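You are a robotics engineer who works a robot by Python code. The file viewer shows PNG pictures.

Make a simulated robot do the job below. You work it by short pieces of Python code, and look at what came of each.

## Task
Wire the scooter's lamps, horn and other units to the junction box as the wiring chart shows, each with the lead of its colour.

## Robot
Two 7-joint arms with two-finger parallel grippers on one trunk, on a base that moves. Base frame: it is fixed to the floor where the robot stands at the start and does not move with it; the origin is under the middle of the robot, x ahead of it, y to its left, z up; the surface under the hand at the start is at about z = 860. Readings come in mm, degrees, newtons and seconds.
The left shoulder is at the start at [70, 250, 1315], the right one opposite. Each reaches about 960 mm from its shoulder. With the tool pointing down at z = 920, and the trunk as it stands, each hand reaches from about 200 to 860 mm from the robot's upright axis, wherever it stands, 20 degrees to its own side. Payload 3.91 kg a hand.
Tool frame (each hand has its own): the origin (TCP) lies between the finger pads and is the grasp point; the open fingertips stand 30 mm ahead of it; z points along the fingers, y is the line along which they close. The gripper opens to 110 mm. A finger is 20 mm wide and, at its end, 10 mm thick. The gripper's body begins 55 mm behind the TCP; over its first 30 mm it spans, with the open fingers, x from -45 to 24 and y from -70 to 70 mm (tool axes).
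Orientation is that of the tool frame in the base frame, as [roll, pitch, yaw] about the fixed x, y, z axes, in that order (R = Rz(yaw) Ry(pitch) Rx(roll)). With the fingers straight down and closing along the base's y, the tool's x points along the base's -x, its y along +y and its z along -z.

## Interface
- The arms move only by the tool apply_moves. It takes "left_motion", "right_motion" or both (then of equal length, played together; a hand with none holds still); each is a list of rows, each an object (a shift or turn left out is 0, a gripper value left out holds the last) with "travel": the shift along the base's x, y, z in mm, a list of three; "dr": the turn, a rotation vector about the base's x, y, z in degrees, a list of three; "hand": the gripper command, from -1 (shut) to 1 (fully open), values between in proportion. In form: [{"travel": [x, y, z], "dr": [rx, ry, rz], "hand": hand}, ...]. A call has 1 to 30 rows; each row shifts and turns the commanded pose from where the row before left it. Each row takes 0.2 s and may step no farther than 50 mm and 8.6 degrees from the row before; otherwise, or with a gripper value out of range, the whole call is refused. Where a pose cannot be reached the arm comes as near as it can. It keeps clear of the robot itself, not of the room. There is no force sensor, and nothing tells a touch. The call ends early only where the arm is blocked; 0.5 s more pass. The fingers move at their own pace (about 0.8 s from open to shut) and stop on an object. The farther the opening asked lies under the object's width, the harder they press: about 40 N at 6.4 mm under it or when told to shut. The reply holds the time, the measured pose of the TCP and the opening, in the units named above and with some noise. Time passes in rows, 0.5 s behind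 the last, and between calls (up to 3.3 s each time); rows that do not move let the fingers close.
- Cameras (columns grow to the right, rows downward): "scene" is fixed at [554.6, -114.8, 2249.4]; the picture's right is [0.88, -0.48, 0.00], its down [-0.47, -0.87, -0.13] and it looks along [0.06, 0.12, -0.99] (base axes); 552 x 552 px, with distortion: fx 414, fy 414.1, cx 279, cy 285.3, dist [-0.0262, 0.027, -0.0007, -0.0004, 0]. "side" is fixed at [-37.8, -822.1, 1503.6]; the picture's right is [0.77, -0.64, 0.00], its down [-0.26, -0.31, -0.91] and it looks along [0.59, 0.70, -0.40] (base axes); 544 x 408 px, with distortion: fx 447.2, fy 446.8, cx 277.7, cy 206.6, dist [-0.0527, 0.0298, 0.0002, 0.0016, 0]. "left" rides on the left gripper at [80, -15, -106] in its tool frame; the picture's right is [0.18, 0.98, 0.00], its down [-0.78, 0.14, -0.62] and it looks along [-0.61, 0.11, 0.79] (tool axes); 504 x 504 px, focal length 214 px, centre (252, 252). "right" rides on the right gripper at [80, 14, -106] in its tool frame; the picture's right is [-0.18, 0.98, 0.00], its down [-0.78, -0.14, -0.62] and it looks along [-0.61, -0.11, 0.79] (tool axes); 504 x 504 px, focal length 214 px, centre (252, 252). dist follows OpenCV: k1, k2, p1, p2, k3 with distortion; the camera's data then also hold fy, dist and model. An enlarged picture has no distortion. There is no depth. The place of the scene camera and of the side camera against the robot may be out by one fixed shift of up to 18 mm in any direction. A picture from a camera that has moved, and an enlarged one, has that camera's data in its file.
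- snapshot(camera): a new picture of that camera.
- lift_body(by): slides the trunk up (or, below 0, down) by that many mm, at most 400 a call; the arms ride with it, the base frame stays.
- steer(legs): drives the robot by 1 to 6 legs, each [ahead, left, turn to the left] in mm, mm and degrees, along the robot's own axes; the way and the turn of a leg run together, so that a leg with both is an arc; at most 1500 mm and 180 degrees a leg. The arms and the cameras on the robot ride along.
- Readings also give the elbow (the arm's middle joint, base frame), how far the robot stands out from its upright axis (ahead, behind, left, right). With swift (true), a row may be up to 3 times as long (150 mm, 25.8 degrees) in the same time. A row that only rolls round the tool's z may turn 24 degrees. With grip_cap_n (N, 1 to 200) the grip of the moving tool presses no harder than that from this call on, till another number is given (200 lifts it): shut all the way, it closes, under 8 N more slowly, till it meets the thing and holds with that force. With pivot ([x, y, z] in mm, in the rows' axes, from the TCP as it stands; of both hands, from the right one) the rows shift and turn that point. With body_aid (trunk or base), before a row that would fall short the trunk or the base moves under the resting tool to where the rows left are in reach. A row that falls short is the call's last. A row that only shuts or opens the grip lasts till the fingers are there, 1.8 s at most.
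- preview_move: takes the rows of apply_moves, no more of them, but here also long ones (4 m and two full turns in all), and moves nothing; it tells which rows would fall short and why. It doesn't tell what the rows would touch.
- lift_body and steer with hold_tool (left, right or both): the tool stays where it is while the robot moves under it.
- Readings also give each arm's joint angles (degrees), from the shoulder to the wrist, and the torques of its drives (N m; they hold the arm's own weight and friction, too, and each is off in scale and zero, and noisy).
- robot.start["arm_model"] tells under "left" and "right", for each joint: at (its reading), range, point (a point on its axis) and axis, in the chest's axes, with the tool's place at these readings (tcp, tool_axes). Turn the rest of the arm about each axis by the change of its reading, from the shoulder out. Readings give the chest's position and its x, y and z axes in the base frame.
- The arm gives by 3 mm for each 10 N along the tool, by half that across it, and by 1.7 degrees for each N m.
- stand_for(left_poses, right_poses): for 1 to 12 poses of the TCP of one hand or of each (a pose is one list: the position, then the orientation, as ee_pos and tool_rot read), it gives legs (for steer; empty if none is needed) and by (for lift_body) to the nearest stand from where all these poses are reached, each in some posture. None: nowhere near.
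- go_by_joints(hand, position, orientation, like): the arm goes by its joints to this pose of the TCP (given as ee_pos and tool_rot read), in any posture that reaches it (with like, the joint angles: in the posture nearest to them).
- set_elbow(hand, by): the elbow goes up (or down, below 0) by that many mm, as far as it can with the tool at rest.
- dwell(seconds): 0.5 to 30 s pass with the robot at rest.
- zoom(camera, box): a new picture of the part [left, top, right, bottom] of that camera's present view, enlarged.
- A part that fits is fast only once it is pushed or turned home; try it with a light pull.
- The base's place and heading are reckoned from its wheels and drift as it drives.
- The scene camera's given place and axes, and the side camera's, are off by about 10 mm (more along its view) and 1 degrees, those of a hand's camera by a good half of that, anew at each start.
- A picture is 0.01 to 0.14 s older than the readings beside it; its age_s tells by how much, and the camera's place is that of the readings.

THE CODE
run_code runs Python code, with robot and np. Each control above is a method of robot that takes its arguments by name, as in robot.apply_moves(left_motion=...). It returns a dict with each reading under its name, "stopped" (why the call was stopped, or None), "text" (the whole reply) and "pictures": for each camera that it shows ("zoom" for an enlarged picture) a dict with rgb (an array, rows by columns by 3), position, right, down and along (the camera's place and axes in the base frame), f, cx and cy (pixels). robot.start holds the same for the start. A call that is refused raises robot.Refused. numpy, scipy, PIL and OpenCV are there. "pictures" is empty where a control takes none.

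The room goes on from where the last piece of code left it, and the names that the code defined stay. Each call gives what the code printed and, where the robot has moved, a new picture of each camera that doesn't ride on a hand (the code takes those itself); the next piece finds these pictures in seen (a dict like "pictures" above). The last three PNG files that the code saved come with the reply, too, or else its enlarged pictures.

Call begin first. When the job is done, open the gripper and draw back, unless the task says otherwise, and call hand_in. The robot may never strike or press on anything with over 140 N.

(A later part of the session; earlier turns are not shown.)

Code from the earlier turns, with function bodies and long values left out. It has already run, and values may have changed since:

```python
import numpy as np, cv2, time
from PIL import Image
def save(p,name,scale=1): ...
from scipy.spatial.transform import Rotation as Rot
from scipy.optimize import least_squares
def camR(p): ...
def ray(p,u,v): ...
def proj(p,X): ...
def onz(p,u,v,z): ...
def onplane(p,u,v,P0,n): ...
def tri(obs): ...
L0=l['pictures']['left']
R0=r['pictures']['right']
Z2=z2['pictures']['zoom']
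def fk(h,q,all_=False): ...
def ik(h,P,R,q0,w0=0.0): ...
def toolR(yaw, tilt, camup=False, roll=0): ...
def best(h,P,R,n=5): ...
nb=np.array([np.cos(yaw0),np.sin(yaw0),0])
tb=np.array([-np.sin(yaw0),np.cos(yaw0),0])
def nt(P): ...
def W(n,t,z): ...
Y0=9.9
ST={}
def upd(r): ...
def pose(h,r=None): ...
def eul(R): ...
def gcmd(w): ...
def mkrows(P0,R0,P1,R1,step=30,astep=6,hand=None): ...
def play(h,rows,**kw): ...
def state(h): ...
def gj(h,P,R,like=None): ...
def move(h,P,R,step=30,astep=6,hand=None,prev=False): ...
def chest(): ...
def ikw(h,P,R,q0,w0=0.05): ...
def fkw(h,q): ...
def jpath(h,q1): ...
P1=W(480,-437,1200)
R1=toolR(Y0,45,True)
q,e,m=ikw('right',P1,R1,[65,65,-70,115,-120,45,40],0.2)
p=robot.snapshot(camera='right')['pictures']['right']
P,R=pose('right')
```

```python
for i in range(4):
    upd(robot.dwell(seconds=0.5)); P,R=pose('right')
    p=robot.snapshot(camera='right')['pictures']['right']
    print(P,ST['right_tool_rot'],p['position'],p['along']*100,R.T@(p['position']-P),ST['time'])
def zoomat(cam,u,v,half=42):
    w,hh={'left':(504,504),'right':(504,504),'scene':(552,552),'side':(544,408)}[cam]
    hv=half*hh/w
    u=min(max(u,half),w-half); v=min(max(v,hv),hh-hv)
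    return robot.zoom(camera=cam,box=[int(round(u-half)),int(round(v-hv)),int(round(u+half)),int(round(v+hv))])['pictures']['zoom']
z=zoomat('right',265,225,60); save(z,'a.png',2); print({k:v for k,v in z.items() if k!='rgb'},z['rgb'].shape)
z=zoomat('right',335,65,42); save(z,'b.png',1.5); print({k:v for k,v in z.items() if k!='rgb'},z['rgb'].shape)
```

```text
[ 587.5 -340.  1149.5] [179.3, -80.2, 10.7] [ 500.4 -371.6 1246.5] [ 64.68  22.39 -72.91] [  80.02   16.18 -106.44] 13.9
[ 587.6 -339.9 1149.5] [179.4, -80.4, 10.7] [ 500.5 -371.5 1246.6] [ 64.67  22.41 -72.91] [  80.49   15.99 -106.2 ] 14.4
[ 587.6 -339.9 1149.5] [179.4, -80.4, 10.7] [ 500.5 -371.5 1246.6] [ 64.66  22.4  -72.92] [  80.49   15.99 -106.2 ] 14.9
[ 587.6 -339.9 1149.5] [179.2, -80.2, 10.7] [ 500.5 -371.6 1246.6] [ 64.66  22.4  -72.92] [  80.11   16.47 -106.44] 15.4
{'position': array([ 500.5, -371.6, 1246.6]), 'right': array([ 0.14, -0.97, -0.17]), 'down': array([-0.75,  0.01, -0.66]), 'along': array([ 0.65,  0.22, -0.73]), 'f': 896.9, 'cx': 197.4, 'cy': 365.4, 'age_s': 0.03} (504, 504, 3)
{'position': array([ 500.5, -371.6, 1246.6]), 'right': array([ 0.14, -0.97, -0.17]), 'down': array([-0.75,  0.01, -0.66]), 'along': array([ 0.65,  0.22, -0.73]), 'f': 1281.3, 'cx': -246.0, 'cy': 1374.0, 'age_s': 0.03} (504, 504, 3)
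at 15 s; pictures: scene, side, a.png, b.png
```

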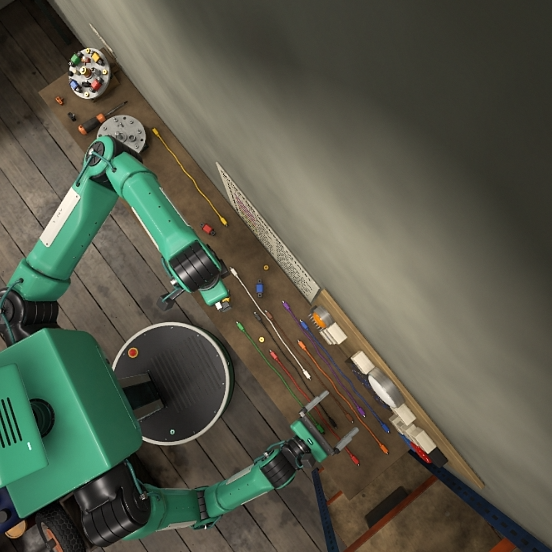

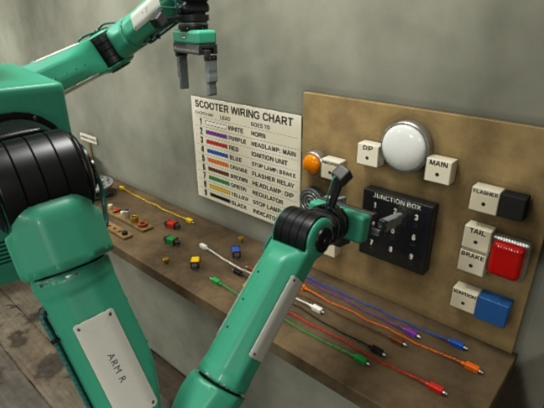

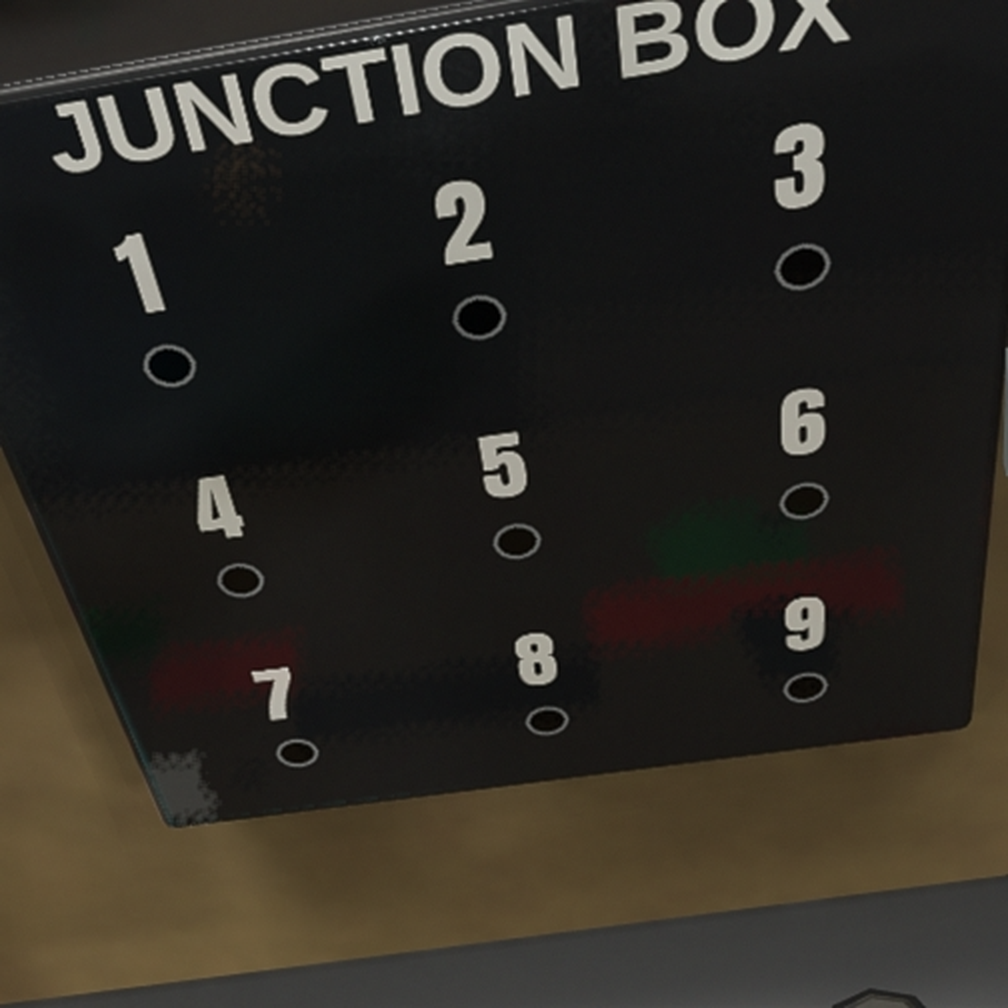

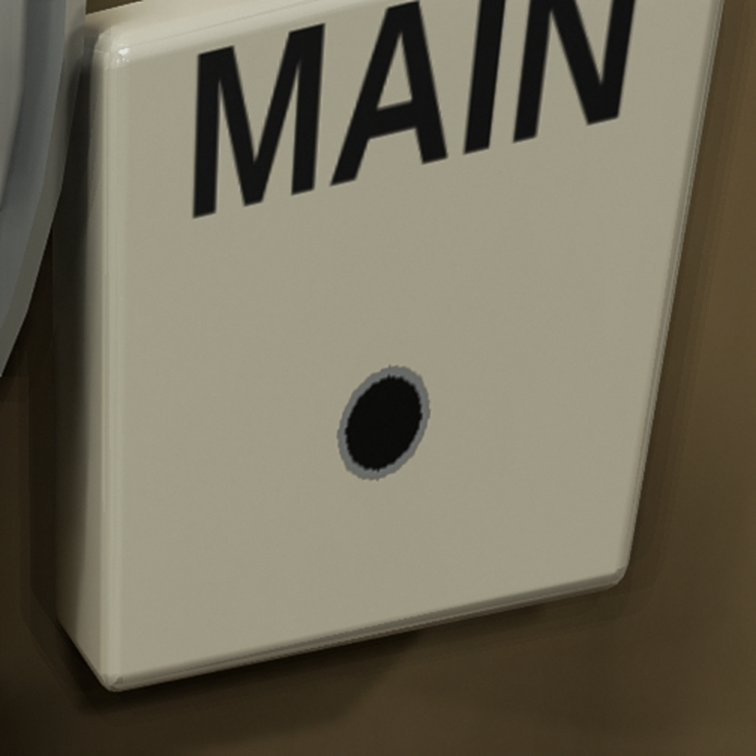

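```python
uvA=dict(DIP=(318,217),MAIN=(670,140),FLA=(878,193),TAIL=(813,355),BRAKE=(785,426),IND=(213,362),HORN=(305,482),REG=(360,558),J1=(449,416),J2=(523,405),J3=(600,393),J4=(466,468),J5=(532,458),J6=(600,449),J7=(480,509),J8=(539,501),J9=(601,493))
uvZ=dict(DIP=(226,95),MAIN=(339,123),FLA=(410,173),TAIL=(403,233),BRAKE=(395,272),IGN=(383,333),IND=(163,120),HORN=(161,183),REG=(161,243),J1=(237,184),J2=(270,194),J3=(304,205),J4=(234,214),J5=(267,225),J6=(300,237),J7=(231,243),J8=(263,255),J9=(296,267))
H={}
for k in uvA:
    X,e=tri([(p,uvA[k][0]/2,uvA[k][1]/2),(Z2,*uvZ[k])]); print(k,nt(X).round(1),e)
pA=p
```

```text
DIP [ 630.7 -371.3 1215.1] [6.3 6.3]
MAIN [ 638.4 -514.8 1210.8] [1.9 1.9]
FLA [ 638.7 -603.2 1174.6] [1.49 1.49]
TAIL [ 646.3 -607.4 1095.8] [1.89 1.89]
BRAKE [ 647.6 -607.9 1042.9] [3.35 3.35]
IND [ 819.6 -146.8 1083.9] [0.39 0.39]
HORN [ 667.3 -258.3 1045.3] [8.51 8.51]
REG [ 661.  -265.2  948.9] [5.81 5.81]
J1 [ 625.  -400.3 1107.4] [4.53 4.53]
J2 [ 633.4 -442.8 1102.1] [3.12 3.12]
J3 [ 638.3 -487.5 1098.4] [2.85 2.85]
J4 [ 637.2 -395.6 1056.1] [5.52 5.52]
J5 [ 641.7 -441.3 1052.9] [4.21 4.21]
J6 [ 643.5 -487.2 1050.2] [3.91 3.91]
J7 [ 643.7 -393.2 1006.6] [6.38 6.38]
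J8 [ 646.4 -439.9 1004. ] [5.2 5.2]
J9 [ 646.4 -487.3 1003.6] [4.6 4.6]
at 15 s; pictures: none, as the robot has not moved
```

```python
for k in uvA: H[k]=onplane(pA,uvA[k][0]/2,uvA[k][1]/2,W(645,0,0),nb)
H['IGN']=W(645,-608,952)
UP=np.array([0,0,1.])
def rectify(p,C,ex,ey,hw,hh,res):
    xs=np.arange(-hw,hw+res/2,res); ys=np.arange(-hh,hh+res/2,res)
    X,Y=np.meshgrid(xs,ys); Pts=C+X[...,None]*ex+Y[...,None]*ey
    uv=proj(p,Pts.reshape(-1,3)).reshape(X.shape+(2,)).astype(np.float32)-0.5
    return cv2.remap(np.array(p['rgb'],dtype=np.uint8),uv[...,0],uv[...,1],cv2.INTER_CUBIC)
def hole_tpl(jb,res=0.15):
    xs=np.arange(-5.4,5.41,res); X,Y=np.meshgrid(xs,xs); r=np.hypot(X,Y)
    t=np.where(r<2.9,0.,np.where(r<3.6,0.6,0.08 if jb else 1.)).astype(np.float32)
    return cv2.GaussianBlur(t,(0,0),1.5)
def find_hole(z,C,jb,hw=18,res=0.15):
    im=rectify(z,C,-tb,-UP,hw,hw,res); g=im.astype(np.float32).mean(2)
    T=hole_tpl(jb,res); m=cv2.matchTemplate(g,T,cv2.TM_CCOEFF_NORMED)
    j,i=np.unravel_index(np.argmax(m),m.shape); sc=m[j,i]; di=dj=0
    if 0<i<m.shape[1]-1 and 0<j<m.shape[0]-1:
        di=0.5*(m[j,i-1]-m[j,i+1])/(m[j,i-1]-2*m[j,i]+m[j,i+1]); dj=0.5*(m[j-1,i]-m[j+1,i])/(m[j-1,i]-2*m[j,i]+m[j+1,i])
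    x=(i+di+(T.shape[1]-1)/2)*res-hw; y=(j+dj+(T.shape[0]-1)/2)*res-hw
    X=C-x*tb-y*UP
    im=im.copy(); cv2.circle(im,(int(round((x+hw)/res)),int(round((y+hw)/res))),int(3.6/res),(255,0,0),1)
    return X,float(sc),im
def mosaic(ims,cols=6):
    ims=list(ims); 
    while len(ims)%cols: ims.append(np.zeros_like(ims[0]))
    return np.vstack([np.hstack(ims[i:i+cols]) for i in range(0,len(ims),cols)])
CAL={'left':np.zeros(6),'right':np.zeros(6),'side':np.zeros(6),'scene':np.zeros(6)}
def fix(p,cam,c=None):
    c=CAL[cam] if c is None else c
    q=dict(p); R=camR(p); U,_,Vt=np.linalg.svd(R); R=U@Vt
    q['position']=np.array(p['position'])+R@c[:3]; R2=R@Rot.from_rotvec(np.radians(c[3:])).as_matrix()
    q['right'],q['down'],q['along']=R2.T; q['raw']={k:v for k,v in p.items() if k!='rgb'}; q['cam']=cam
    return q
def snap(cam): return fix(robot.snapshot(camera=cam)['pictures'][cam],cam)
def zm(cam,u,v,half=42): return fix(zoomat(cam,u,v,half),cam)
OBS=[]; VIEW=[0]
def survey(cam,keys=None,hw=18,thr=0.7):
    p=snap(cam); ims=[]; VIEW[0]+=1; n=0; out=[]
    Wd,Hd=p['rgb'].shape[1],p['rgb'].shape[0]
    for k in (keys or H):
        if (H[k]-p['position'])@p['along']<30: continue
        u,v=proj(p,H[k])
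        if not(10<u<Wd-10 and 10<v<Hd-10): continue
        if cam in('left','right') and 50<u<470 and v>(325-(u-95)*0.17 if cam=='right' else 270+(u-120)*0.15): continue
        z=zm(cam,u,v,42 if cam!='side' else 45)
        X,sc,im=find_hole(z,H[k],k[0]=='J',hw)
        cv2.putText(im,'%s %.2f'%(k,sc),(2,14),0,0.5,(0,255,0),1); ims.append(cv2.resize(im,(180,180),interpolation=cv2.INTER_AREA))
        if sc>thr:
            OBS.append(dict(cam=cam,view=VIEW[0],k=k,raw=z['raw'],uv=proj(z,X),sc=sc)); n+=1; out.append(nt(X-H[k]))
    print('view',VIEW[0],cam,n,'holes; mean off',np.mean(out,0) if out else None,'sd',np.std(out,0) if out else None)
    return p,ims
p,ims=survey('right'); Image.fromarray(mosaic(ims)).save('a.png')
```

```text
view 1 right 17 holes; mean off [-0.   -0.57 -0.65] sd [0.   0.36 0.28]
at 15 s; pictures: a.png
```

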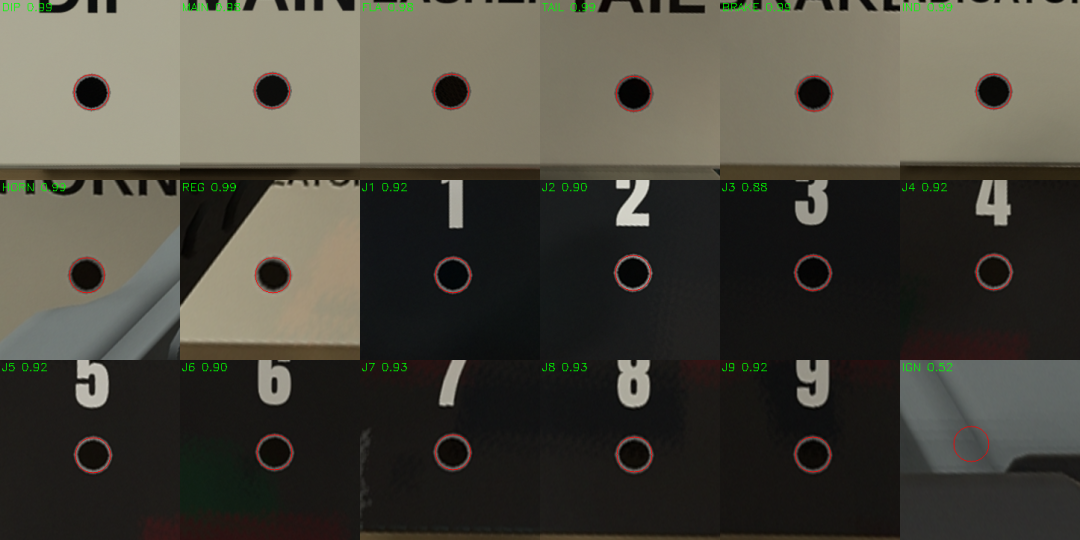

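```python
def settle(): upd(robot.dwell(seconds=0.5))
views=[(W(530,-437,1070),toolR(Y0,88,True)),
       (W(530,-330,1130),toolR(Y0-15,80,True,-35)),
       (W(530,-400,1100),toolR(Y0,85,True,-80)),
       (W(530,-540,1130),toolR(Y0+10,80,True,0)),
       (W(530,-480,1100),toolR(Y0,85,True,45)),
       (W(530,-480,1100),toolR(Y0,85,True,90))]
allims=[]
for P,R in views:
    r=move('right',P,R,prev=True)
    if r is None: continue
    settle(); state('right'); p,ims=survey('right',thr=0.8); allims.append(cv2.resize(p['rgb'],(360,360)))
Image.fromarray(mosaic(allims,3)).save('a.png')
```

```text
right nt [ 529.5 -438.2 1070. ] rot [-178.8  -88.1    8.5] w 110.1 q [  -4.   21.    6.  119. -146.   26.   -9.] elb [  -5. -400.  941.] chest [4.6, -0.2, 1313.3]
view 2 right 14 holes; mean off [-0.    0.1  -3.74] sd [0.   0.85 3.56]
PREVIEW right hand would fall short: row 4, 5, 6, 7 (row 4: the arm would meet the robot's body; short by 11.0 mm and 4.0 degrees; another posture of the arm reaches the last pose; with body_aid the robot looks for a place from which the rows are in reach)
right nt [ 530.4 -398.7 1100.7] rot [ 91.2 -10.   94.9] w 110.1 q [  -1.    4.    9.  124. -155.   37.  -96.] elb [  34. -290.  914.] chest [5.3, 0.4, 1314.3]
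view 3 right 12 holes; mean off [ 0.    4.71 -4.8 ] sd [0.   0.62 1.02]
right nt [ 530.8 -539.5 1129. ] rot [178.7 -80.1  21.1] w 110.1 q [  18.    7.   36.  111. -124.   74.  -44.] elb [ 153. -343.  946.] chest [5.2, -0.7, 1313.9]
view 4 right 15 holes; mean off [-0.   -5.41 -0.15] sd [0.   1.03 3.24]
err [-1.9  0.   1.9] 0.44
right nt [ 528.3 -480.  1101.9] rot [-95.2 -44.7 -72.8] w 110.1 q [  16.  -11.   39.  117. -130.   68.   -9.] elb [ 156. -219.  938.] chest [4.4, 0.6, 1314.9]
view 5 right 13 holes; mean off [-0.   -4.2  -3.22] sd [0.   1.08 3.5 ]
err [2.1 0.1 0.1] 0.14
right nt [ 531.8 -479.8 1100. ] rot [-90.1  -0.2 -75.1] w 110.1 q [  16.  -11.   40.  115. -125.   67.   32.] elb [ 155. -215.  938.] chest [4.5, 0.7, 1315.0]
view 6 right 10 holes; mean off [ 0.   -4.53 -4.97] sd [0.   0.36 1.1 ]
at 30 s; pictures: scene, side, a.png
```

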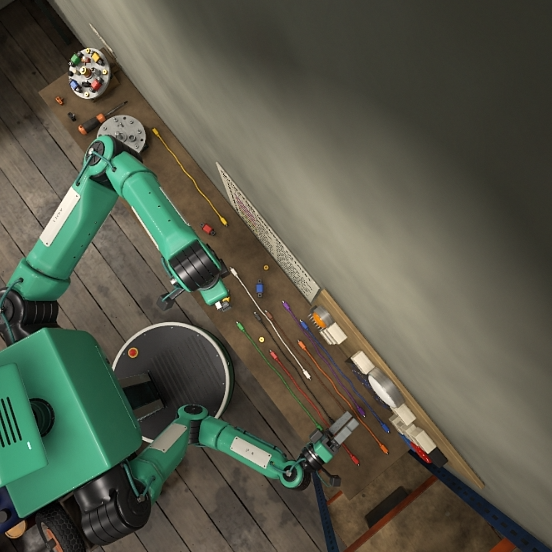

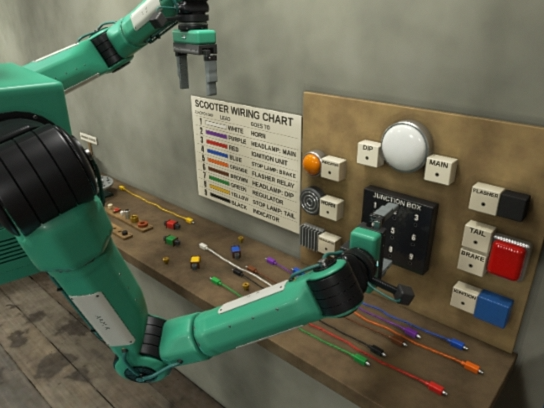

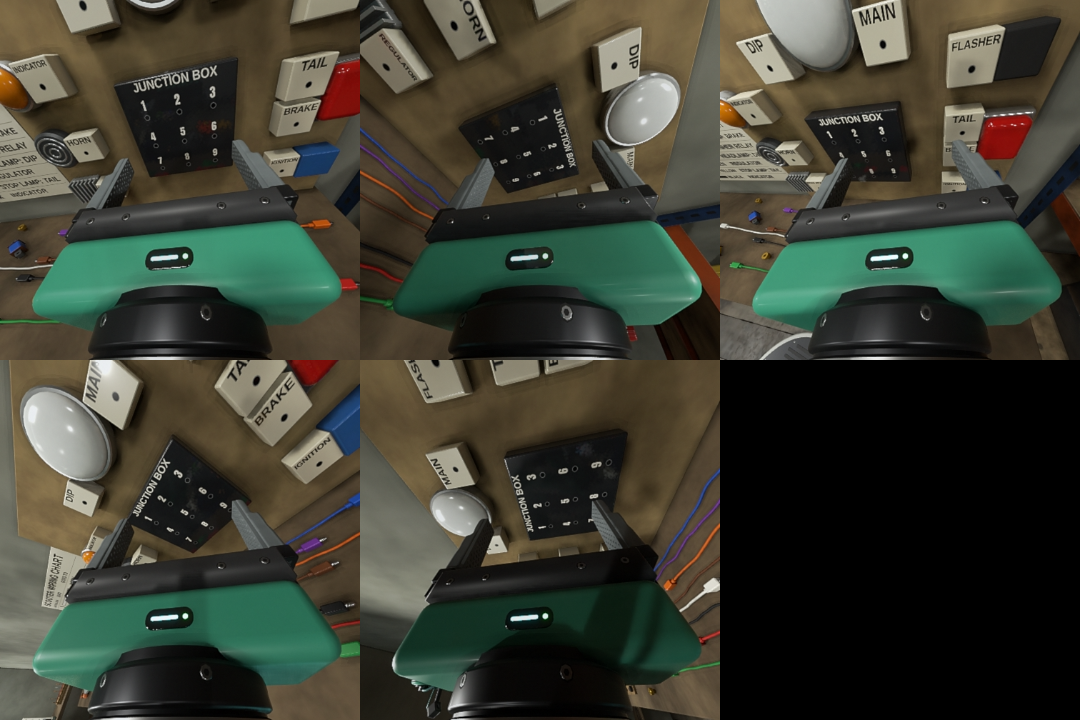

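```python
def bundle(cams=('right',),keys=None,verbose=True,fixH=False):
    ob=[o for o in OBS if o['cam'] in cams]; ks=sorted({o['k'] for o in ob})
    def unpack(x):
        c={cm:x[6*i:6*i+6] for i,cm in enumerate(cams)}
        Hh=H if fixH else {k:x[6*len(cams)+3*i:6*len(cams)+3*i+3] for i,k in enumerate(ks)}
        return c,Hh
    def f(x):
        c,Hh=unpack(x); res=[]
        for o in ob:
            q=fix(o['raw'],o['cam'],c[o['cam']]); oo,d=ray(q,*o['uv']); v=Hh[o['k']]-oo
            res.append(v-d*(v@d))
        return np.r_[np.ravel(res),np.concatenate([c[cm]*[.01,.01,.01,.05,.05,.05] for cm in cams])]
    x0=np.concatenate([CAL[cm] for cm in cams]+([] if fixH else [H[k] for k in ks]))
    s=least_squares(f,x0,loss='soft_l1',f_scale=0.5); c,Hh=unpack(s.x)
    res=s.fun[:3*len(ob)].reshape(-1,3)
    if verbose:
        print(c,'rms',np.sqrt((res**2).sum(1).mean()),'max',np.linalg.norm(res,axis=1).max())
        for v in sorted({o['view'] for o in ob}):
            m=np.array([o['view']==v for o in ob]); print(' view',v,m.sum(),nt(res[m].mean(0)),np.sqrt((res[m]**2).sum(1).mean()).round(2))
    return c,Hh
c,Hh=bundle(); CAL.update(c); H.update(Hh)
views=[(W(540,-480,1100),toolR(Y0,70,True,0)),(W(560,-600,1000),toolR(Y0,62,True)),(W(560,-440,1020),toolR(Y0,58,True))]
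for P,R in views:
    r=move('right',P,R,prev=True)
    if r is None: continue
    settle(); state('right'); p,ims=survey('right',thr=0.8)
c,Hh=bundle(); CAL.update(c); H.update(Hh)
for k in H: print(k,nt(H[k]).round(2))
save(p,'a.png',2)
```

```text
{'right': array([  0.59,   3.74, -12.28,  -0.51,  -0.08,  -0.09])} rms 0.4493716118546409 max 1.3500851308585708
 view 1 17 [-0.02  0.19  0.09] 0.33
 view 2 14 [ 0.07 -0.3  -0.03] 0.42
 view 3 12 [-0.07 -0.02  0.03] 0.28
 view 4 15 [-0.01 -0.04 -0.22] 0.37
 view 5 13 [-0.02  0.13  0.49] 0.67
 view 6 10 [ 0.11 -0.   -0.39] 0.57
right nt [ 539.2 -479.5 1099.9] rot [-179.   -70.3    9. ] w 110.1 q [   9.   14.   17.  119. -144.   64.  -16.] elb [  82. -376.  938.] chest [4.1, -1.4, 1314.4]
view 7 right 4 holes; mean off [0.   0.4  0.32] sd [0.   0.53 0.34]
err [-4.3  0.5 -1.3] 0.18
right nt [ 555.7 -599.3  998.9] rot [179.8 -61.9  10.1] w 110.1 q [  10.   23.   21.   97. -133.   58.  -30.] elb [  82. -431.  957.] chest [6.4, -0.8, 1315.0]
view 8 right 2 holes; mean off [-0.    0.64  1.95] sd [0.   0.26 0.15]
err [ 4.8 -1.6 -1.1] 0.13
right nt [ 564.7 -441.7 1019.1] rot [179.9 -58.   10. ] w 110.1 q [   9.   11.   10.  113. -155.   67.  -14.] elb [  94. -353.  931.] chest [3.6, -0.8, 1315.0]
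view 9 right 3 holes; mean off [ 0.   -0.35  3.05] sd [0.   1.36 0.35]
{'right': array([ 0.16,  2.32, -8.84, -0.35, -0.02, -0.01])} rms 0.45076588817742963 max 1.2540753354589445
 view 1 17 [-0.02  0.18  0.09] 0.32
 view 2 14 [ 0.09 -0.3  -0.02] 0.45
 view 3 12 [-0.1  -0.05 -0.01] 0.29
 view 4 15 [-0.   -0.04 -0.2 ] 0.34
 view 5 13 [-0.04  0.19  0.48] 0.66
 view 6 10 [ 0.1  0.  -0.5] 0.64
 view 7 4 [ 0.26 -0.1   0.22] 0.39
 view 8 2 [-0.01  0.01 -0.07] 0.27
 view 9 3 [-0.3   0.07 -0.1 ] 0.38
DIP [ 649.31 -366.84 1209.5 ]
MAIN [ 646.46 -521.41 1209.73]
FLA [ 646.78 -614.9  1174.29]
TAIL [ 646.57 -614.48 1094.96]
BRAKE [ 646.45 -614.31 1042.95]
IND [ 650.   -273.48 1154.79]
HORN [ 649.89 -273.84 1054.59]
REG [ 650.17 -273.97  954.77]
J1 [ 648.98 -395.69 1092.33]
J2 [ 648.6  -443.79 1092.24]
J3 [ 648.23 -491.98 1092.15]
J4 [ 649.12 -395.74 1046.17]
J5 [ 648.71 -443.79 1046.1 ]
J6 [ 648.35 -491.97 1045.97]
J7 [ 649.38 -395.73  999.85]
J8 [ 648.75 -443.79  999.91]
J9 [ 648.34 -491.93  999.82]
IGN [ 647.12 -614.5   953.2 ]
at 38 s; pictures: scene, side, a.png
```

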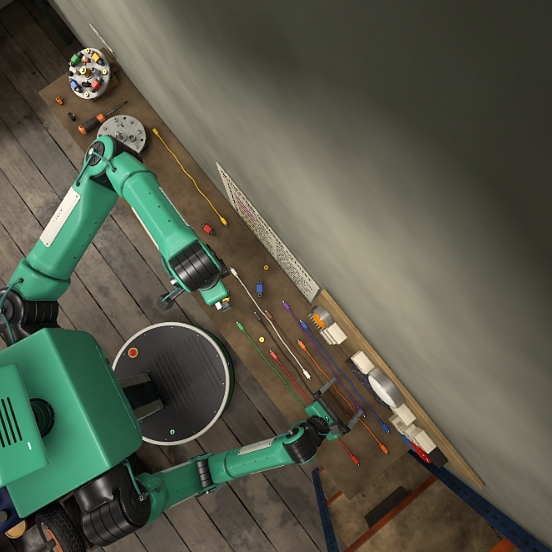

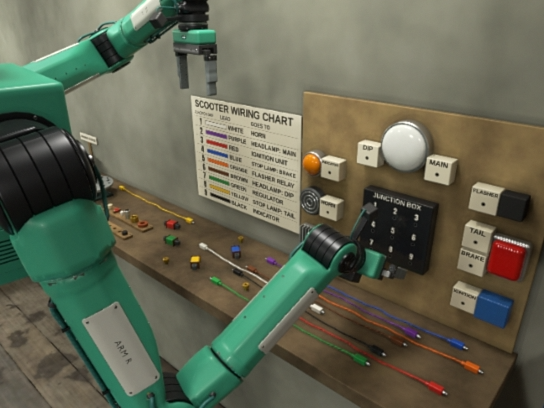

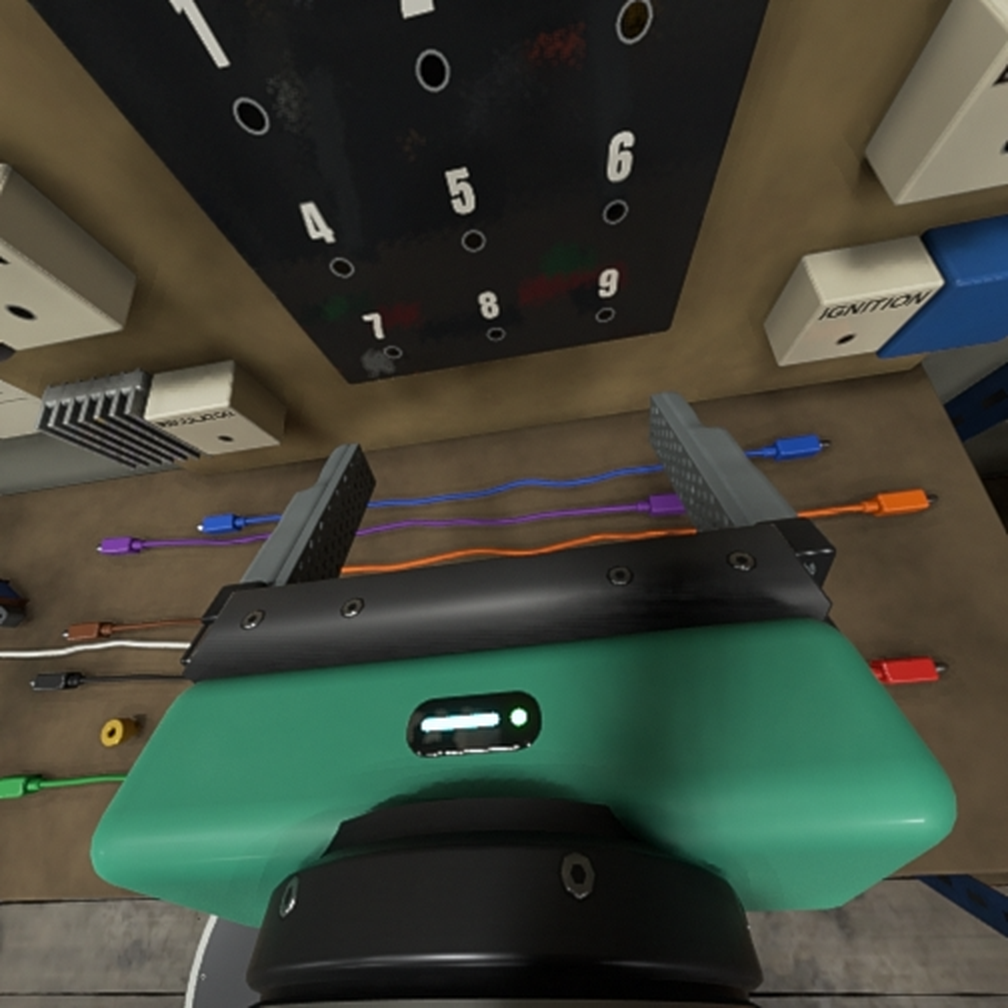

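```python
def grip(h,w,**kw):
    return upd(robot.apply_moves(**{h+'_motion':[{'hand':gcmd(w)}]},**kw))
move('right',W(540,-440,1060),toolR(Y0,58,True)); settle(); state('right')
p,ims=survey('right',thr=0.8)
FZ={}
for w in (110,60,24):
    grip('right',w); settle(); P,R=pose('right'); ww=ST['right_gripper_width']; print(w,ww)
    p=snap('right')
    for s in (1,-1):
        u,v=proj(p,P+R@[5,s*ww/2,22]); FZ[w,s]=(zm('right',u,v,42),P,R,ww)
Image.fromarray(mosaic([FZ[k][0]['rgb'] for k in FZ],2)).save('a.png')
```

```text
right nt [ 539.7 -438.6 1060.1] rot [179.9 -58.   10. ] w 110.1 q [  10.   12.   11.  120. -154.   74.  -11.] elb [  92. -360.  933.] chest [3.4, -0.8, 1315.0]
view 10 right 4 holes; mean off [ 0.   -0.12 -1.51] sd [0.   1.45 0.54]
110 110.1
60 60.2
24 24.1
at 43 s; pictures: scene, side, a.png
```

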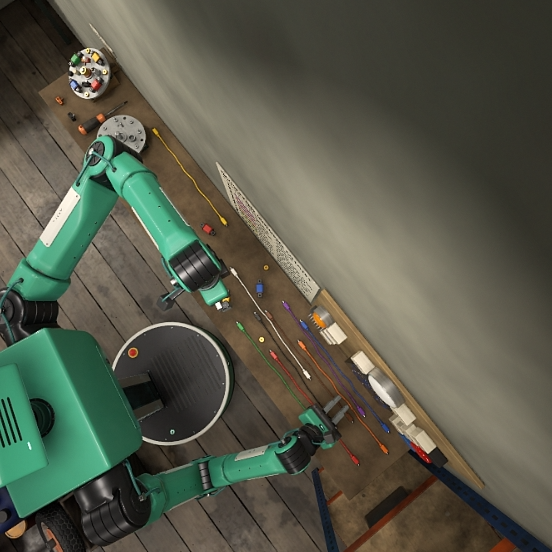

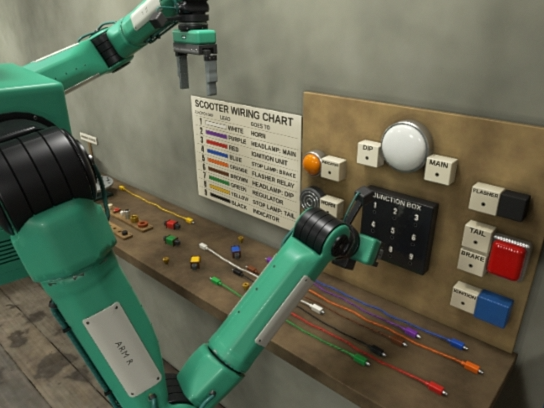

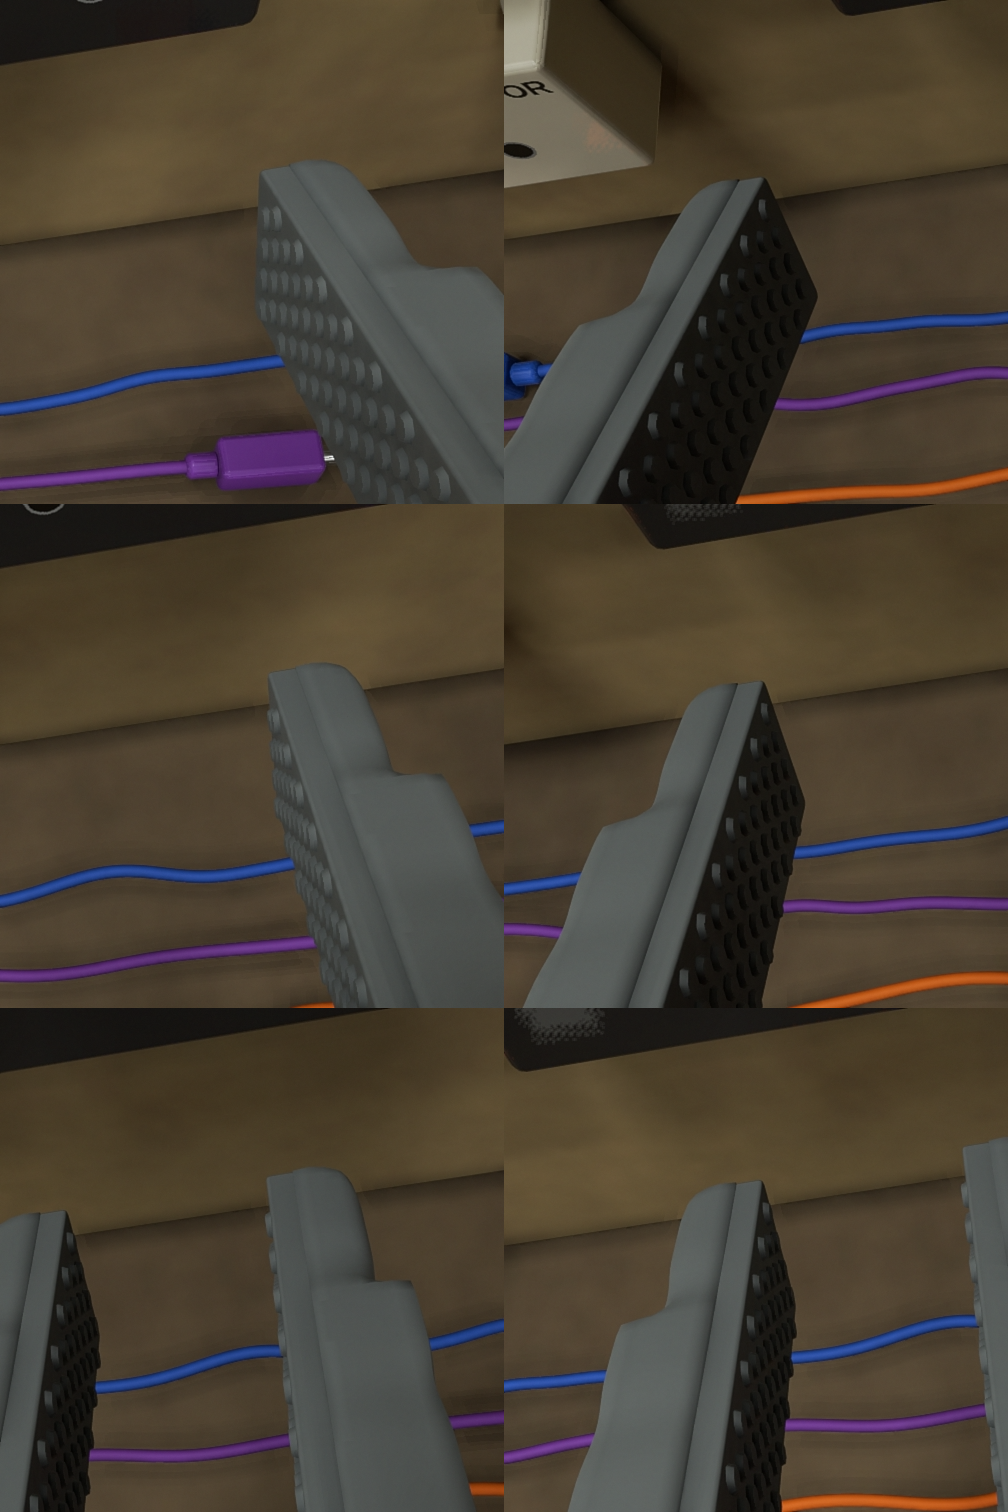

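```python
fobs=[((110,1),0,(261,171)),((110,1),1,(257,312)),((110,-1),0,(260,177)),((110,-1),1,(313,297)),((60,1),0,(269,169)),((60,-1),0,(260,177)),((60,-1),1,(300,300)),((24,1),0,(267,170)),((24,-1),0,(258,173)),((24,-1),1,(292,300))]
def ffit():
    def f(x):
        res=[]
        for key,i,uv in fobs:
            z,P,R,ww=FZ[key]; z=fix(z['raw'],'right')
            X=P+R@[x[2*i],x[4]+key[1]*(ww/2+x[5]),x[2*i+1]]
            res+=list(proj(z,X)-uv)
        return res
    s=least_squares(f,[10,30,-10,30,0,0]); print(s.x,np.round(s.fun,1))
ffit()
z,P,R,ww=FZ[24,1]; print('cam in tool',R.T@(z['position']-P), R.T@(z['raw']['position']-P))
```

```text
[11.33 30.02 -7.97 29.69  2.47  0.75] [-0.3 -0.6 -0.4 -2.1  0.1 -0.5 -0.1  0.  -0.7 -0.  -1.6  0.1  0.2  1.4  1.1  0.5  1.4  0.4  0.3  0.8]
cam in tool [  84.34   17.55 -115.76] [  80.84   16.75 -107.36]
at 43 s; pictures: none, as the robot has not moved
```

```python
for h,pp in (('left',L0),('right',R0)):
    P,R=pose(h,robot.start); print(h,R.T@(pp['position']-P)); print((R.T@camR(pp)).T*100)
def cmp(h):
    settle(); P,R=pose(h); pp=robot.snapshot(camera=h)['pictures'][h]
    print(nt(P),nt(pp['position']),R.T@(pp['position']-P),(R.T@camR(pp)).T.ravel()*100)
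cmp('right')
for d in ([0,0,0],[1,0,0],[1,0,0],[-2,0,0],[0,0,.5],[0,0,.5],[0,0,-1],[0,1,0],[0,-1,0]):
    play('right',[{'travel':[float(x) for x in W(*d)]}]); print(d,end=' '); cmp('right')
```

```text
left [  77.72  -12.3  -104.24]
[[ 17.82  98.4   -0.2 ]
 [-77.73  13.95 -61.35]
 [-60.34  11.09  78.97]]
right [  79.41   12.35 -107.94]
[[-17.67  98.42   0.06]
 [-77.53 -13.88 -61.61]
 [-60.64 -10.94  78.77]]
[ 540.07 -438.99 1059.9 ] [ 492.49 -455.66 1185.6 ] [  80.84   16.75 -107.36] [-17.83  98.4    0.09 -77.75 -14.05 -61.3  -60.3  -11.    79.01]
[0, 0, 0] [ 540.07 -438.99 1059.9 ] [ 492.49 -455.66 1185.6 ] [  80.84   16.75 -107.36] [-17.83  98.4    0.09 -77.76 -14.04 -61.3  -60.3  -11.    79.01]
[1, 0, 0] [ 541.53 -439.35 1059.8 ] [ 494.94 -455.58 1184.6 ] [  80.61   16.31 -106.04] [-17.74  98.42   0.24 -77.72 -13.86 -61.38 -60.38 -11.08  78.94]
[1, 0, 0] [ 541.53 -439.35 1059.8 ] [ 494.94 -455.58 1184.6 ] [  80.61   16.31 -106.04] [-17.75  98.42   0.24 -77.72 -13.87 -61.38 -60.37 -11.09  78.93]
[-2, 0, 0] [ 540.22 -439.83 1060.4 ] [ 492.08 -455.69 1184.9 ] [  79.71   15.94 -107.06] [-17.82  98.4    0.11 -77.53 -13.99 -61.59 -60.57 -11.06  78.79]
[0, 0, 0.5] [ 538.63 -439.65 1061.7 ] [ 490.73 -453.52 1186.4 ] [  79.82   13.96 -107.1 ] [-17.77  98.41   0.08 -77.67 -13.97 -61.41 -60.41 -10.97  78.93]
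[0, 0, 0.5] [ 538.38 -438.19 1063.  ] [ 490.41 -454.79 1187.1 ] [  79.65   16.68 -106.56] [-17.78  98.41   0.17 -77.43 -13.89 -61.74 -60.74 -11.11  78.65]
[0, 0, -1] [ 539.14 -440.25 1061.6 ] [ 492.46 -455.86 1185.9 ] [  80.32   15.69 -105.71] [-17.76  98.41  -0.01 -77.51 -13.99 -61.62 -60.64 -10.94  78.76]
[0, 1, 0] [ 538.75 -437.24 1061.5 ] [ 491.07 -454.5  1186.3 ] [  80.21   17.34 -106.82] [-17.78  98.41   0.12 -77.55 -13.94 -61.56 -60.56 -11.03  78.81]
[0, -1, 0] [ 538.2  -438.66 1061.7 ] [ 492.   -455.57 1186.1 ] [  80.67   16.99 -105.35] [-17.71  98.42   0.13 -77.71 -13.89 -61.39 -60.4  -10.97  78.94]
at 52 s; pictures: scene, side
```

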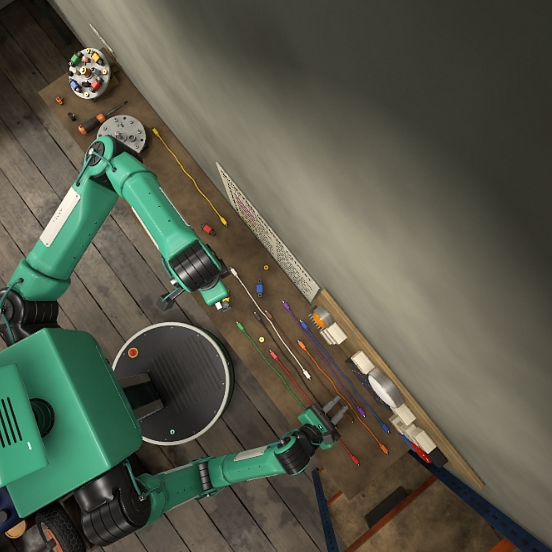

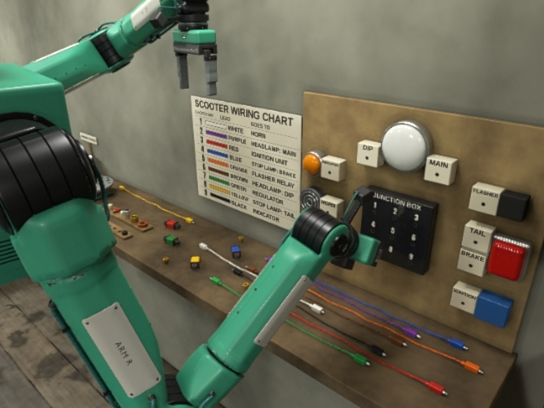

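```python
def bundle2(cams=('right',),fixH=False,sp=0.6,sa=0.1,verbose=True):
    ob=[o for o in OBS if o['cam'] in cams]; ks=sorted({o['k'] for o in ob}); vs=sorted({o['view'] for o in ob})
    nc=6*len(cams); nh=0 if fixH else 3*len(ks)
    O=np.array([o['raw']['position'] for o in ob],float); 
    Rr=Rot.from_matrix(np.array([camR(o['raw']) for o in ob]))
    xy=np.array([[(o['uv'][0]-o['raw']['cx'])/o['raw']['f'],(o['uv'][1]-o['raw']['cy'])/o['raw']['f'],1] for o in ob])
    ci=np.array([cams.index(o['cam']) for o in ob]); ki=np.array([ks.index(o['k']) for o in ob]); vi=np.array([vs.index(o['view']) for o in ob])
    H0=np.array([H[k] for k in ks])
    def f(x,ret=False):
        c=x[:nc].reshape(-1,6); Hh=H0 if fixH else x[nc:nc+nh].reshape(-1,3); V=x[nc+nh:].reshape(-1,6)
        oo=O+Rr.apply(c[ci,:3])+V[vi,:3]
        d=(Rot.from_rotvec(np.radians(V[vi,3:]))*Rr*Rot.from_rotvec(np.radians(c[ci,3:]))).apply(xy); d/=np.linalg.norm(d,axis=1)[:,None]
        v=Hh[ki]-oo; res=v-d*(v*d).sum(1)[:,None]
        if ret: return c,Hh,V,res
        return np.r_[res.ravel()/0.1,(V/[sp,sp,sp,sa,sa,sa]).ravel(),(c/[6,6,6,.7,.7,.7]).ravel()]
    x0=np.r_[np.concatenate([CAL[cm] for cm in cams]),[] if fixH else H0.ravel(),np.zeros(6*len(vs))]
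    s=least_squares(f,x0,loss='soft_l1',f_scale=2.); c,Hh,V,res=f(s.x,True)
    cov=np.linalg.pinv(s.jac.T@s.jac)
    if verbose:
        print('cal',c,'sd',np.sqrt(np.diag(cov))[:nc],'rms',np.sqrt((res**2).sum(1).mean()),'max',np.linalg.norm(res,axis=1).max()); print(V)
    return {cm:c[i] for i,cm in enumerate(cams)},{k:Hh[i] for i,k in enumerate(ks)}
c,Hh=bundle2(); CAL.update(c); H.update(Hh)
A=np.array([H[k] for k in H]); cen=A.mean(0); nn=np.linalg.svd(A-cen)[2][2]; nn*=np.sign(nn[0]); print('normal',nn*100,np.degrees(np.arctan2(nn[1],nn[0])))
Y0=float(np.degrees(np.arctan2(nn[1],nn[0]))); yaw0=np.radians(Y0); nb=np.array([np.cos(yaw0),np.sin(yaw0),0]); tb=np.array([-np.sin(yaw0),np.cos(yaw0),0])
for k in H: print(k,nt(H[k]).round(2))
ffit()
```

```text
cal [[ 0.19  1.55 -8.68 -0.46  0.05  0.02]] sd [0.46 0.95 0.83 0.06 0.11 0.11] rms 0.030427322149881815 max 0.12663651184733024
[[-0.18  0.15  0.47 -0.04  0.05  0.03]
 [ 0.42 -0.18 -0.5   0.01 -0.03 -0.05]
 [-1.25 -0.1  -0.12 -0.    0.02 -0.03]
 [ 0.2   0.33 -0.49 -0.04 -0.01  0.  ]
 [-0.75 -0.48  0.64  0.07 -0.04  0.03]
 [ 1.13  0.62 -0.15 -0.02  0.02 -0.03]
 [ 0.07 -0.13  0.18 -0.03 -0.05  0.02]
 [ 0.04  0.06 -0.25 -0.02 -0.    0.  ]
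 [-0.66 -0.41  0.25  0.01  0.05 -0.04]
 [ 0.93  0.17  0.01  0.05 -0.02 -0.03]]
normal [98.72 15.96 -0.06] 9.182454377955018
DIP [ 654.3  -358.89 1209.45]
MAIN [ 654.17 -513.3  1209.48]
FLA [ 654.22 -606.56 1174.44]
TAIL [ 654.2  -606.59 1095.24]
BRAKE [ 654.18 -606.6  1043.12]
IND [ 654.26 -265.64 1154.27]
HORN [ 654.1  -265.74 1054.01]
REG [ 654.01 -265.84  953.95]
J1 [ 654.15 -388.02 1092.15]
J2 [ 654.12 -436.16 1092.17]
J3 [ 654.1  -484.29 1092.2 ]
J4 [ 654.21 -388.05 1046.03]
J5 [ 654.19 -436.17 1046.05]
J6 [ 654.18 -484.3  1046.07]
J7 [ 654.2  -388.07  999.87]
J8 [ 654.14 -436.19  999.93]
J9 [ 654.13 -484.32  999.95]
IGN [ 654.06 -606.6   953.93]
[11.51 30.49 -7.8  30.12  2.78  0.75] [-0.4 -0.6 -0.5 -2.1 -0.  -0.5 -0.2  0.1 -0.6 -0.  -1.5  0.1  0.2  1.5  1.2  0.5  1.5  0.4  0.3  0.8]
at 52 s; pictures: none, as the robot has not moved
```

```python
c0=W(470,-460,1180)
for k in H:
    X=c0+(H[k]-c0)/1.0025; H[k]=X
nf=np.mean([H[k]@nb for k in H]); 
for k in H: H[k]=H[k]+nb*(nf-H[k]@nb)
c,_=bundle2(fixH=True,verbose=False); CAL.update(c); print(nf,CAL['right'])
def orth(R): U,_,Vt=np.linalg.svd(R); return U@Vt
MR={'right':orth(np.array([[-17.78,98.41,0.12],[-77.6,-13.95,-61.5],[-60.5,-11.02,78.85]]).T)@Rot.from_rotvec(np.radians(CAL['right'][3:])).as_matrix()}
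MP={'right':np.array([82.,15,-115])}
def toolfrom(p):
    h=p['cam']; R=camR(p)@MR[h].T; return p['position']-R@MP[h],R
def ffit2():
    def f(x):
        res=[]
        for key,i,uv in fobs:
            z,_,_,ww=FZ[key]; z=fix(z['raw'],'right'); P,R=toolfrom(z)
            X=P+R@[x[2*i],x[4]+key[1]*(ww/2+x[5]),x[2*i+1]]
            res+=list(proj(z,X)-uv)
        return res
    s=least_squares(f,[10,30,-10,30,0,0]); print(s.x,np.round(s.fun,1)); return s.x
x=ffit2(); MP['right']-=np.array([(x[0]+x[2])/2,x[4],(x[1]+x[3])/2-30]); x=ffit2(); print(MP)
def shifted(p,d):
    q=dict(p); q['position']=p['position']+d[:3]; R=Rot.from_rotvec(np.radians(d[3:])).as_matrix()@camR(p); q['right'],q['down'],q['along']=R.T; return q
def locate(cam,keys=None,hw=10,thr=0.8,maxn=6,verbose=False,near=None):
    "camera pose correction from the sockets in view"
    p=snap(cam); Wd,Hd=p['rgb'].shape[1],p['rgb'].shape[0]; ob=[]; ims=[]
    ks=list(keys or [k for k in H if k not in DONE])
    if near is not None: ks.sort(key=lambda k:np.linalg.norm(H[k]-near))
    for k in ks:
        if len(ob)>=maxn: break
        if (H[k]-p['position'])@p['along']<30: continue
        u,v=proj(p,H[k])
        if not(10<u<Wd-10 and 10<v<Hd-10): continue
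        if cam in('left','right') and 50<u<470 and v>(280-(u-95)*0.12 if cam=='right' else 270+(u-120)*0.15): continue
        z=zm(cam,u,v,42 if cam!='side' else 45); X,sc,im=find_hole(z,H[k],k[0]=='J',hw); ims.append(im)
        if sc>thr: ob.append((k,z,proj(z,X),sc))
    def f(d):
        res=[d[:3]/0.7,d[3:]/0.06]
        for k,z,uv,sc in ob: res.append((proj(shifted(z,d),H[k])-uv)/0.5)
        return np.concatenate(res)
    s=least_squares(f,np.zeros(6),loss='soft_l1',f_scale=3.)
    if verbose: print(' locate',cam,[(o[0],round(o[3],2)) for o in ob],s.x,'res',np.abs(s.fun[6:]).max()*0.5 if ob else None)
    return shifted(p,s.x),s.x,[o[0] for o in ob]
DONE=set()
move('right',W(560,-440,1030),toolR(Y0,60,True)); settle()
def tp():
    p,d,ks=locate('right',keys=['J1','J3','J5','J7','J9']); P,R=toolfrom(p); return nt(P),np.degrees(Rot.from_matrix(R@toolR(Y0,60,True).T).as_rotvec()),len(ks)
print(tp(),nt(pose('right')[0]))
for d in ([0,0,0],[1,0,0],[1,0,0],[-2,0,0],[0,0,.5],[0,0,.5],[0,0,-1],[0,1,0],[0,-1,0],[0,-.5,0],[10,0,0],[10,0,0],[-20,0,0]):
    play('right',[{'travel':[float(x) for x in W(*d)]}]); print(d,tp(),nt(pose('right')[0]))
```

```text
653.7025674776584 [ 0.15  1.7  -8.54 -0.43  0.05  0.01]
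[  8.63  30.31 -10.65  29.97  -0.07   0.71] [ 0.1  0.7 -0.1 -1.   0.3 -0.   0.1  0.4 -0.   0.7 -1.  -0.2  0.5  1.1 -0.1 -0.4  0.6 -0.7 -0.6 -0.5]
[ 9.64 30.17 -9.64 29.83 -0.    0.71] [ 0.1  0.7 -0.1 -1.   0.3 -0.   0.1  0.4 -0.   0.7 -1.  -0.2  0.5  1.1 -0.1 -0.4  0.6 -0.7 -0.6 -0.5]
{'right': array([  83.01,   15.07, -115.14])}
err [-0.9 -2.   0.1] 0.29
(array([ 562.05, -442.99, 1030.59]), array([0.24, 0.05, 0.23]), 0) [ 559.15 -441.89 1030.1 ]
[0, 0, 0] (array([ 562.15, -443.01, 1030.69]), array([0.24, 0.04, 0.23]), 0) [ 559.25 -441.91 1030.1 ]
[1, 0, 0] (array([ 562.26, -442.94, 1030.59]), array([0.23, 0.05, 0.23]), 0) [ 559.35 -441.92 1030.1 ]
[1, 0, 0] (array([ 564.11, -443.11, 1029.79]), array([0.23, 0.04, 0.15]), 0) [ 562.55 -441.53 1030.6 ]
[-2, 0, 0] (array([ 561.29, -441.98, 1030.1 ]), array([0.23, 0.03, 0.12]), 0) [ 559.85 -440.69 1029.2 ]
[0, 0, 0.5] (array([ 561.71, -442.14, 1031.74]), array([0.34, 0.15, 0.08]), 0) [ 560.46 -441.29 1029.1 ]
[0, 0, 0.5] (array([ 561.64, -442.16, 1031.85]), array([0.33, 0.14, 0.08]), 0) [ 560.36 -441.28 1029.3 ]
[0, 0, -1] (array([ 561.85, -442.13, 1031.84]), array([0.31, 0.14, 0.08]), 0) [ 560.46 -441.29 1029.2 ]
[0, 1, 0] (array([ 562.07, -442.04, 1031.75]), array([0.32, 0.13, 0.08]), 0) [ 560.79 -441.14 1029.1 ]
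[0, -1, 0] (array([ 562.31, -441.87, 1031.65]), array([0.32, 0.13, 0.08]), 0) [ 561.   -441.08 1029.  ]
[0, -0.5, 0] (array([ 562.26, -441.47, 1029.83]), array([0.16, 0.08, 0.11]), 0) [ 560.55 -440.09 1029.4 ]
[10, 0, 0] (array([ 571.25, -441.31, 1030.94]), array([0.26, 0.11, 0.11]), 0) [ 570.73 -439.81 1030.6 ]
[10, 0, 0] (array([ 581.8 , -442.42, 1030.44]), array([0.29, 0.01, 0.13]), 0) [ 581.09 -440.27 1031.1 ]
[-20, 0, 0] (array([ 563.15, -442.6 , 1031.29]), array([0.35, 0.1 , 0.14]), 0) [ 560.82 -440.34 1031.2 ]
at 60 s; pictures: scene, side, 357_zoom.png, 358_zoom.png, 359_zoom.png
```

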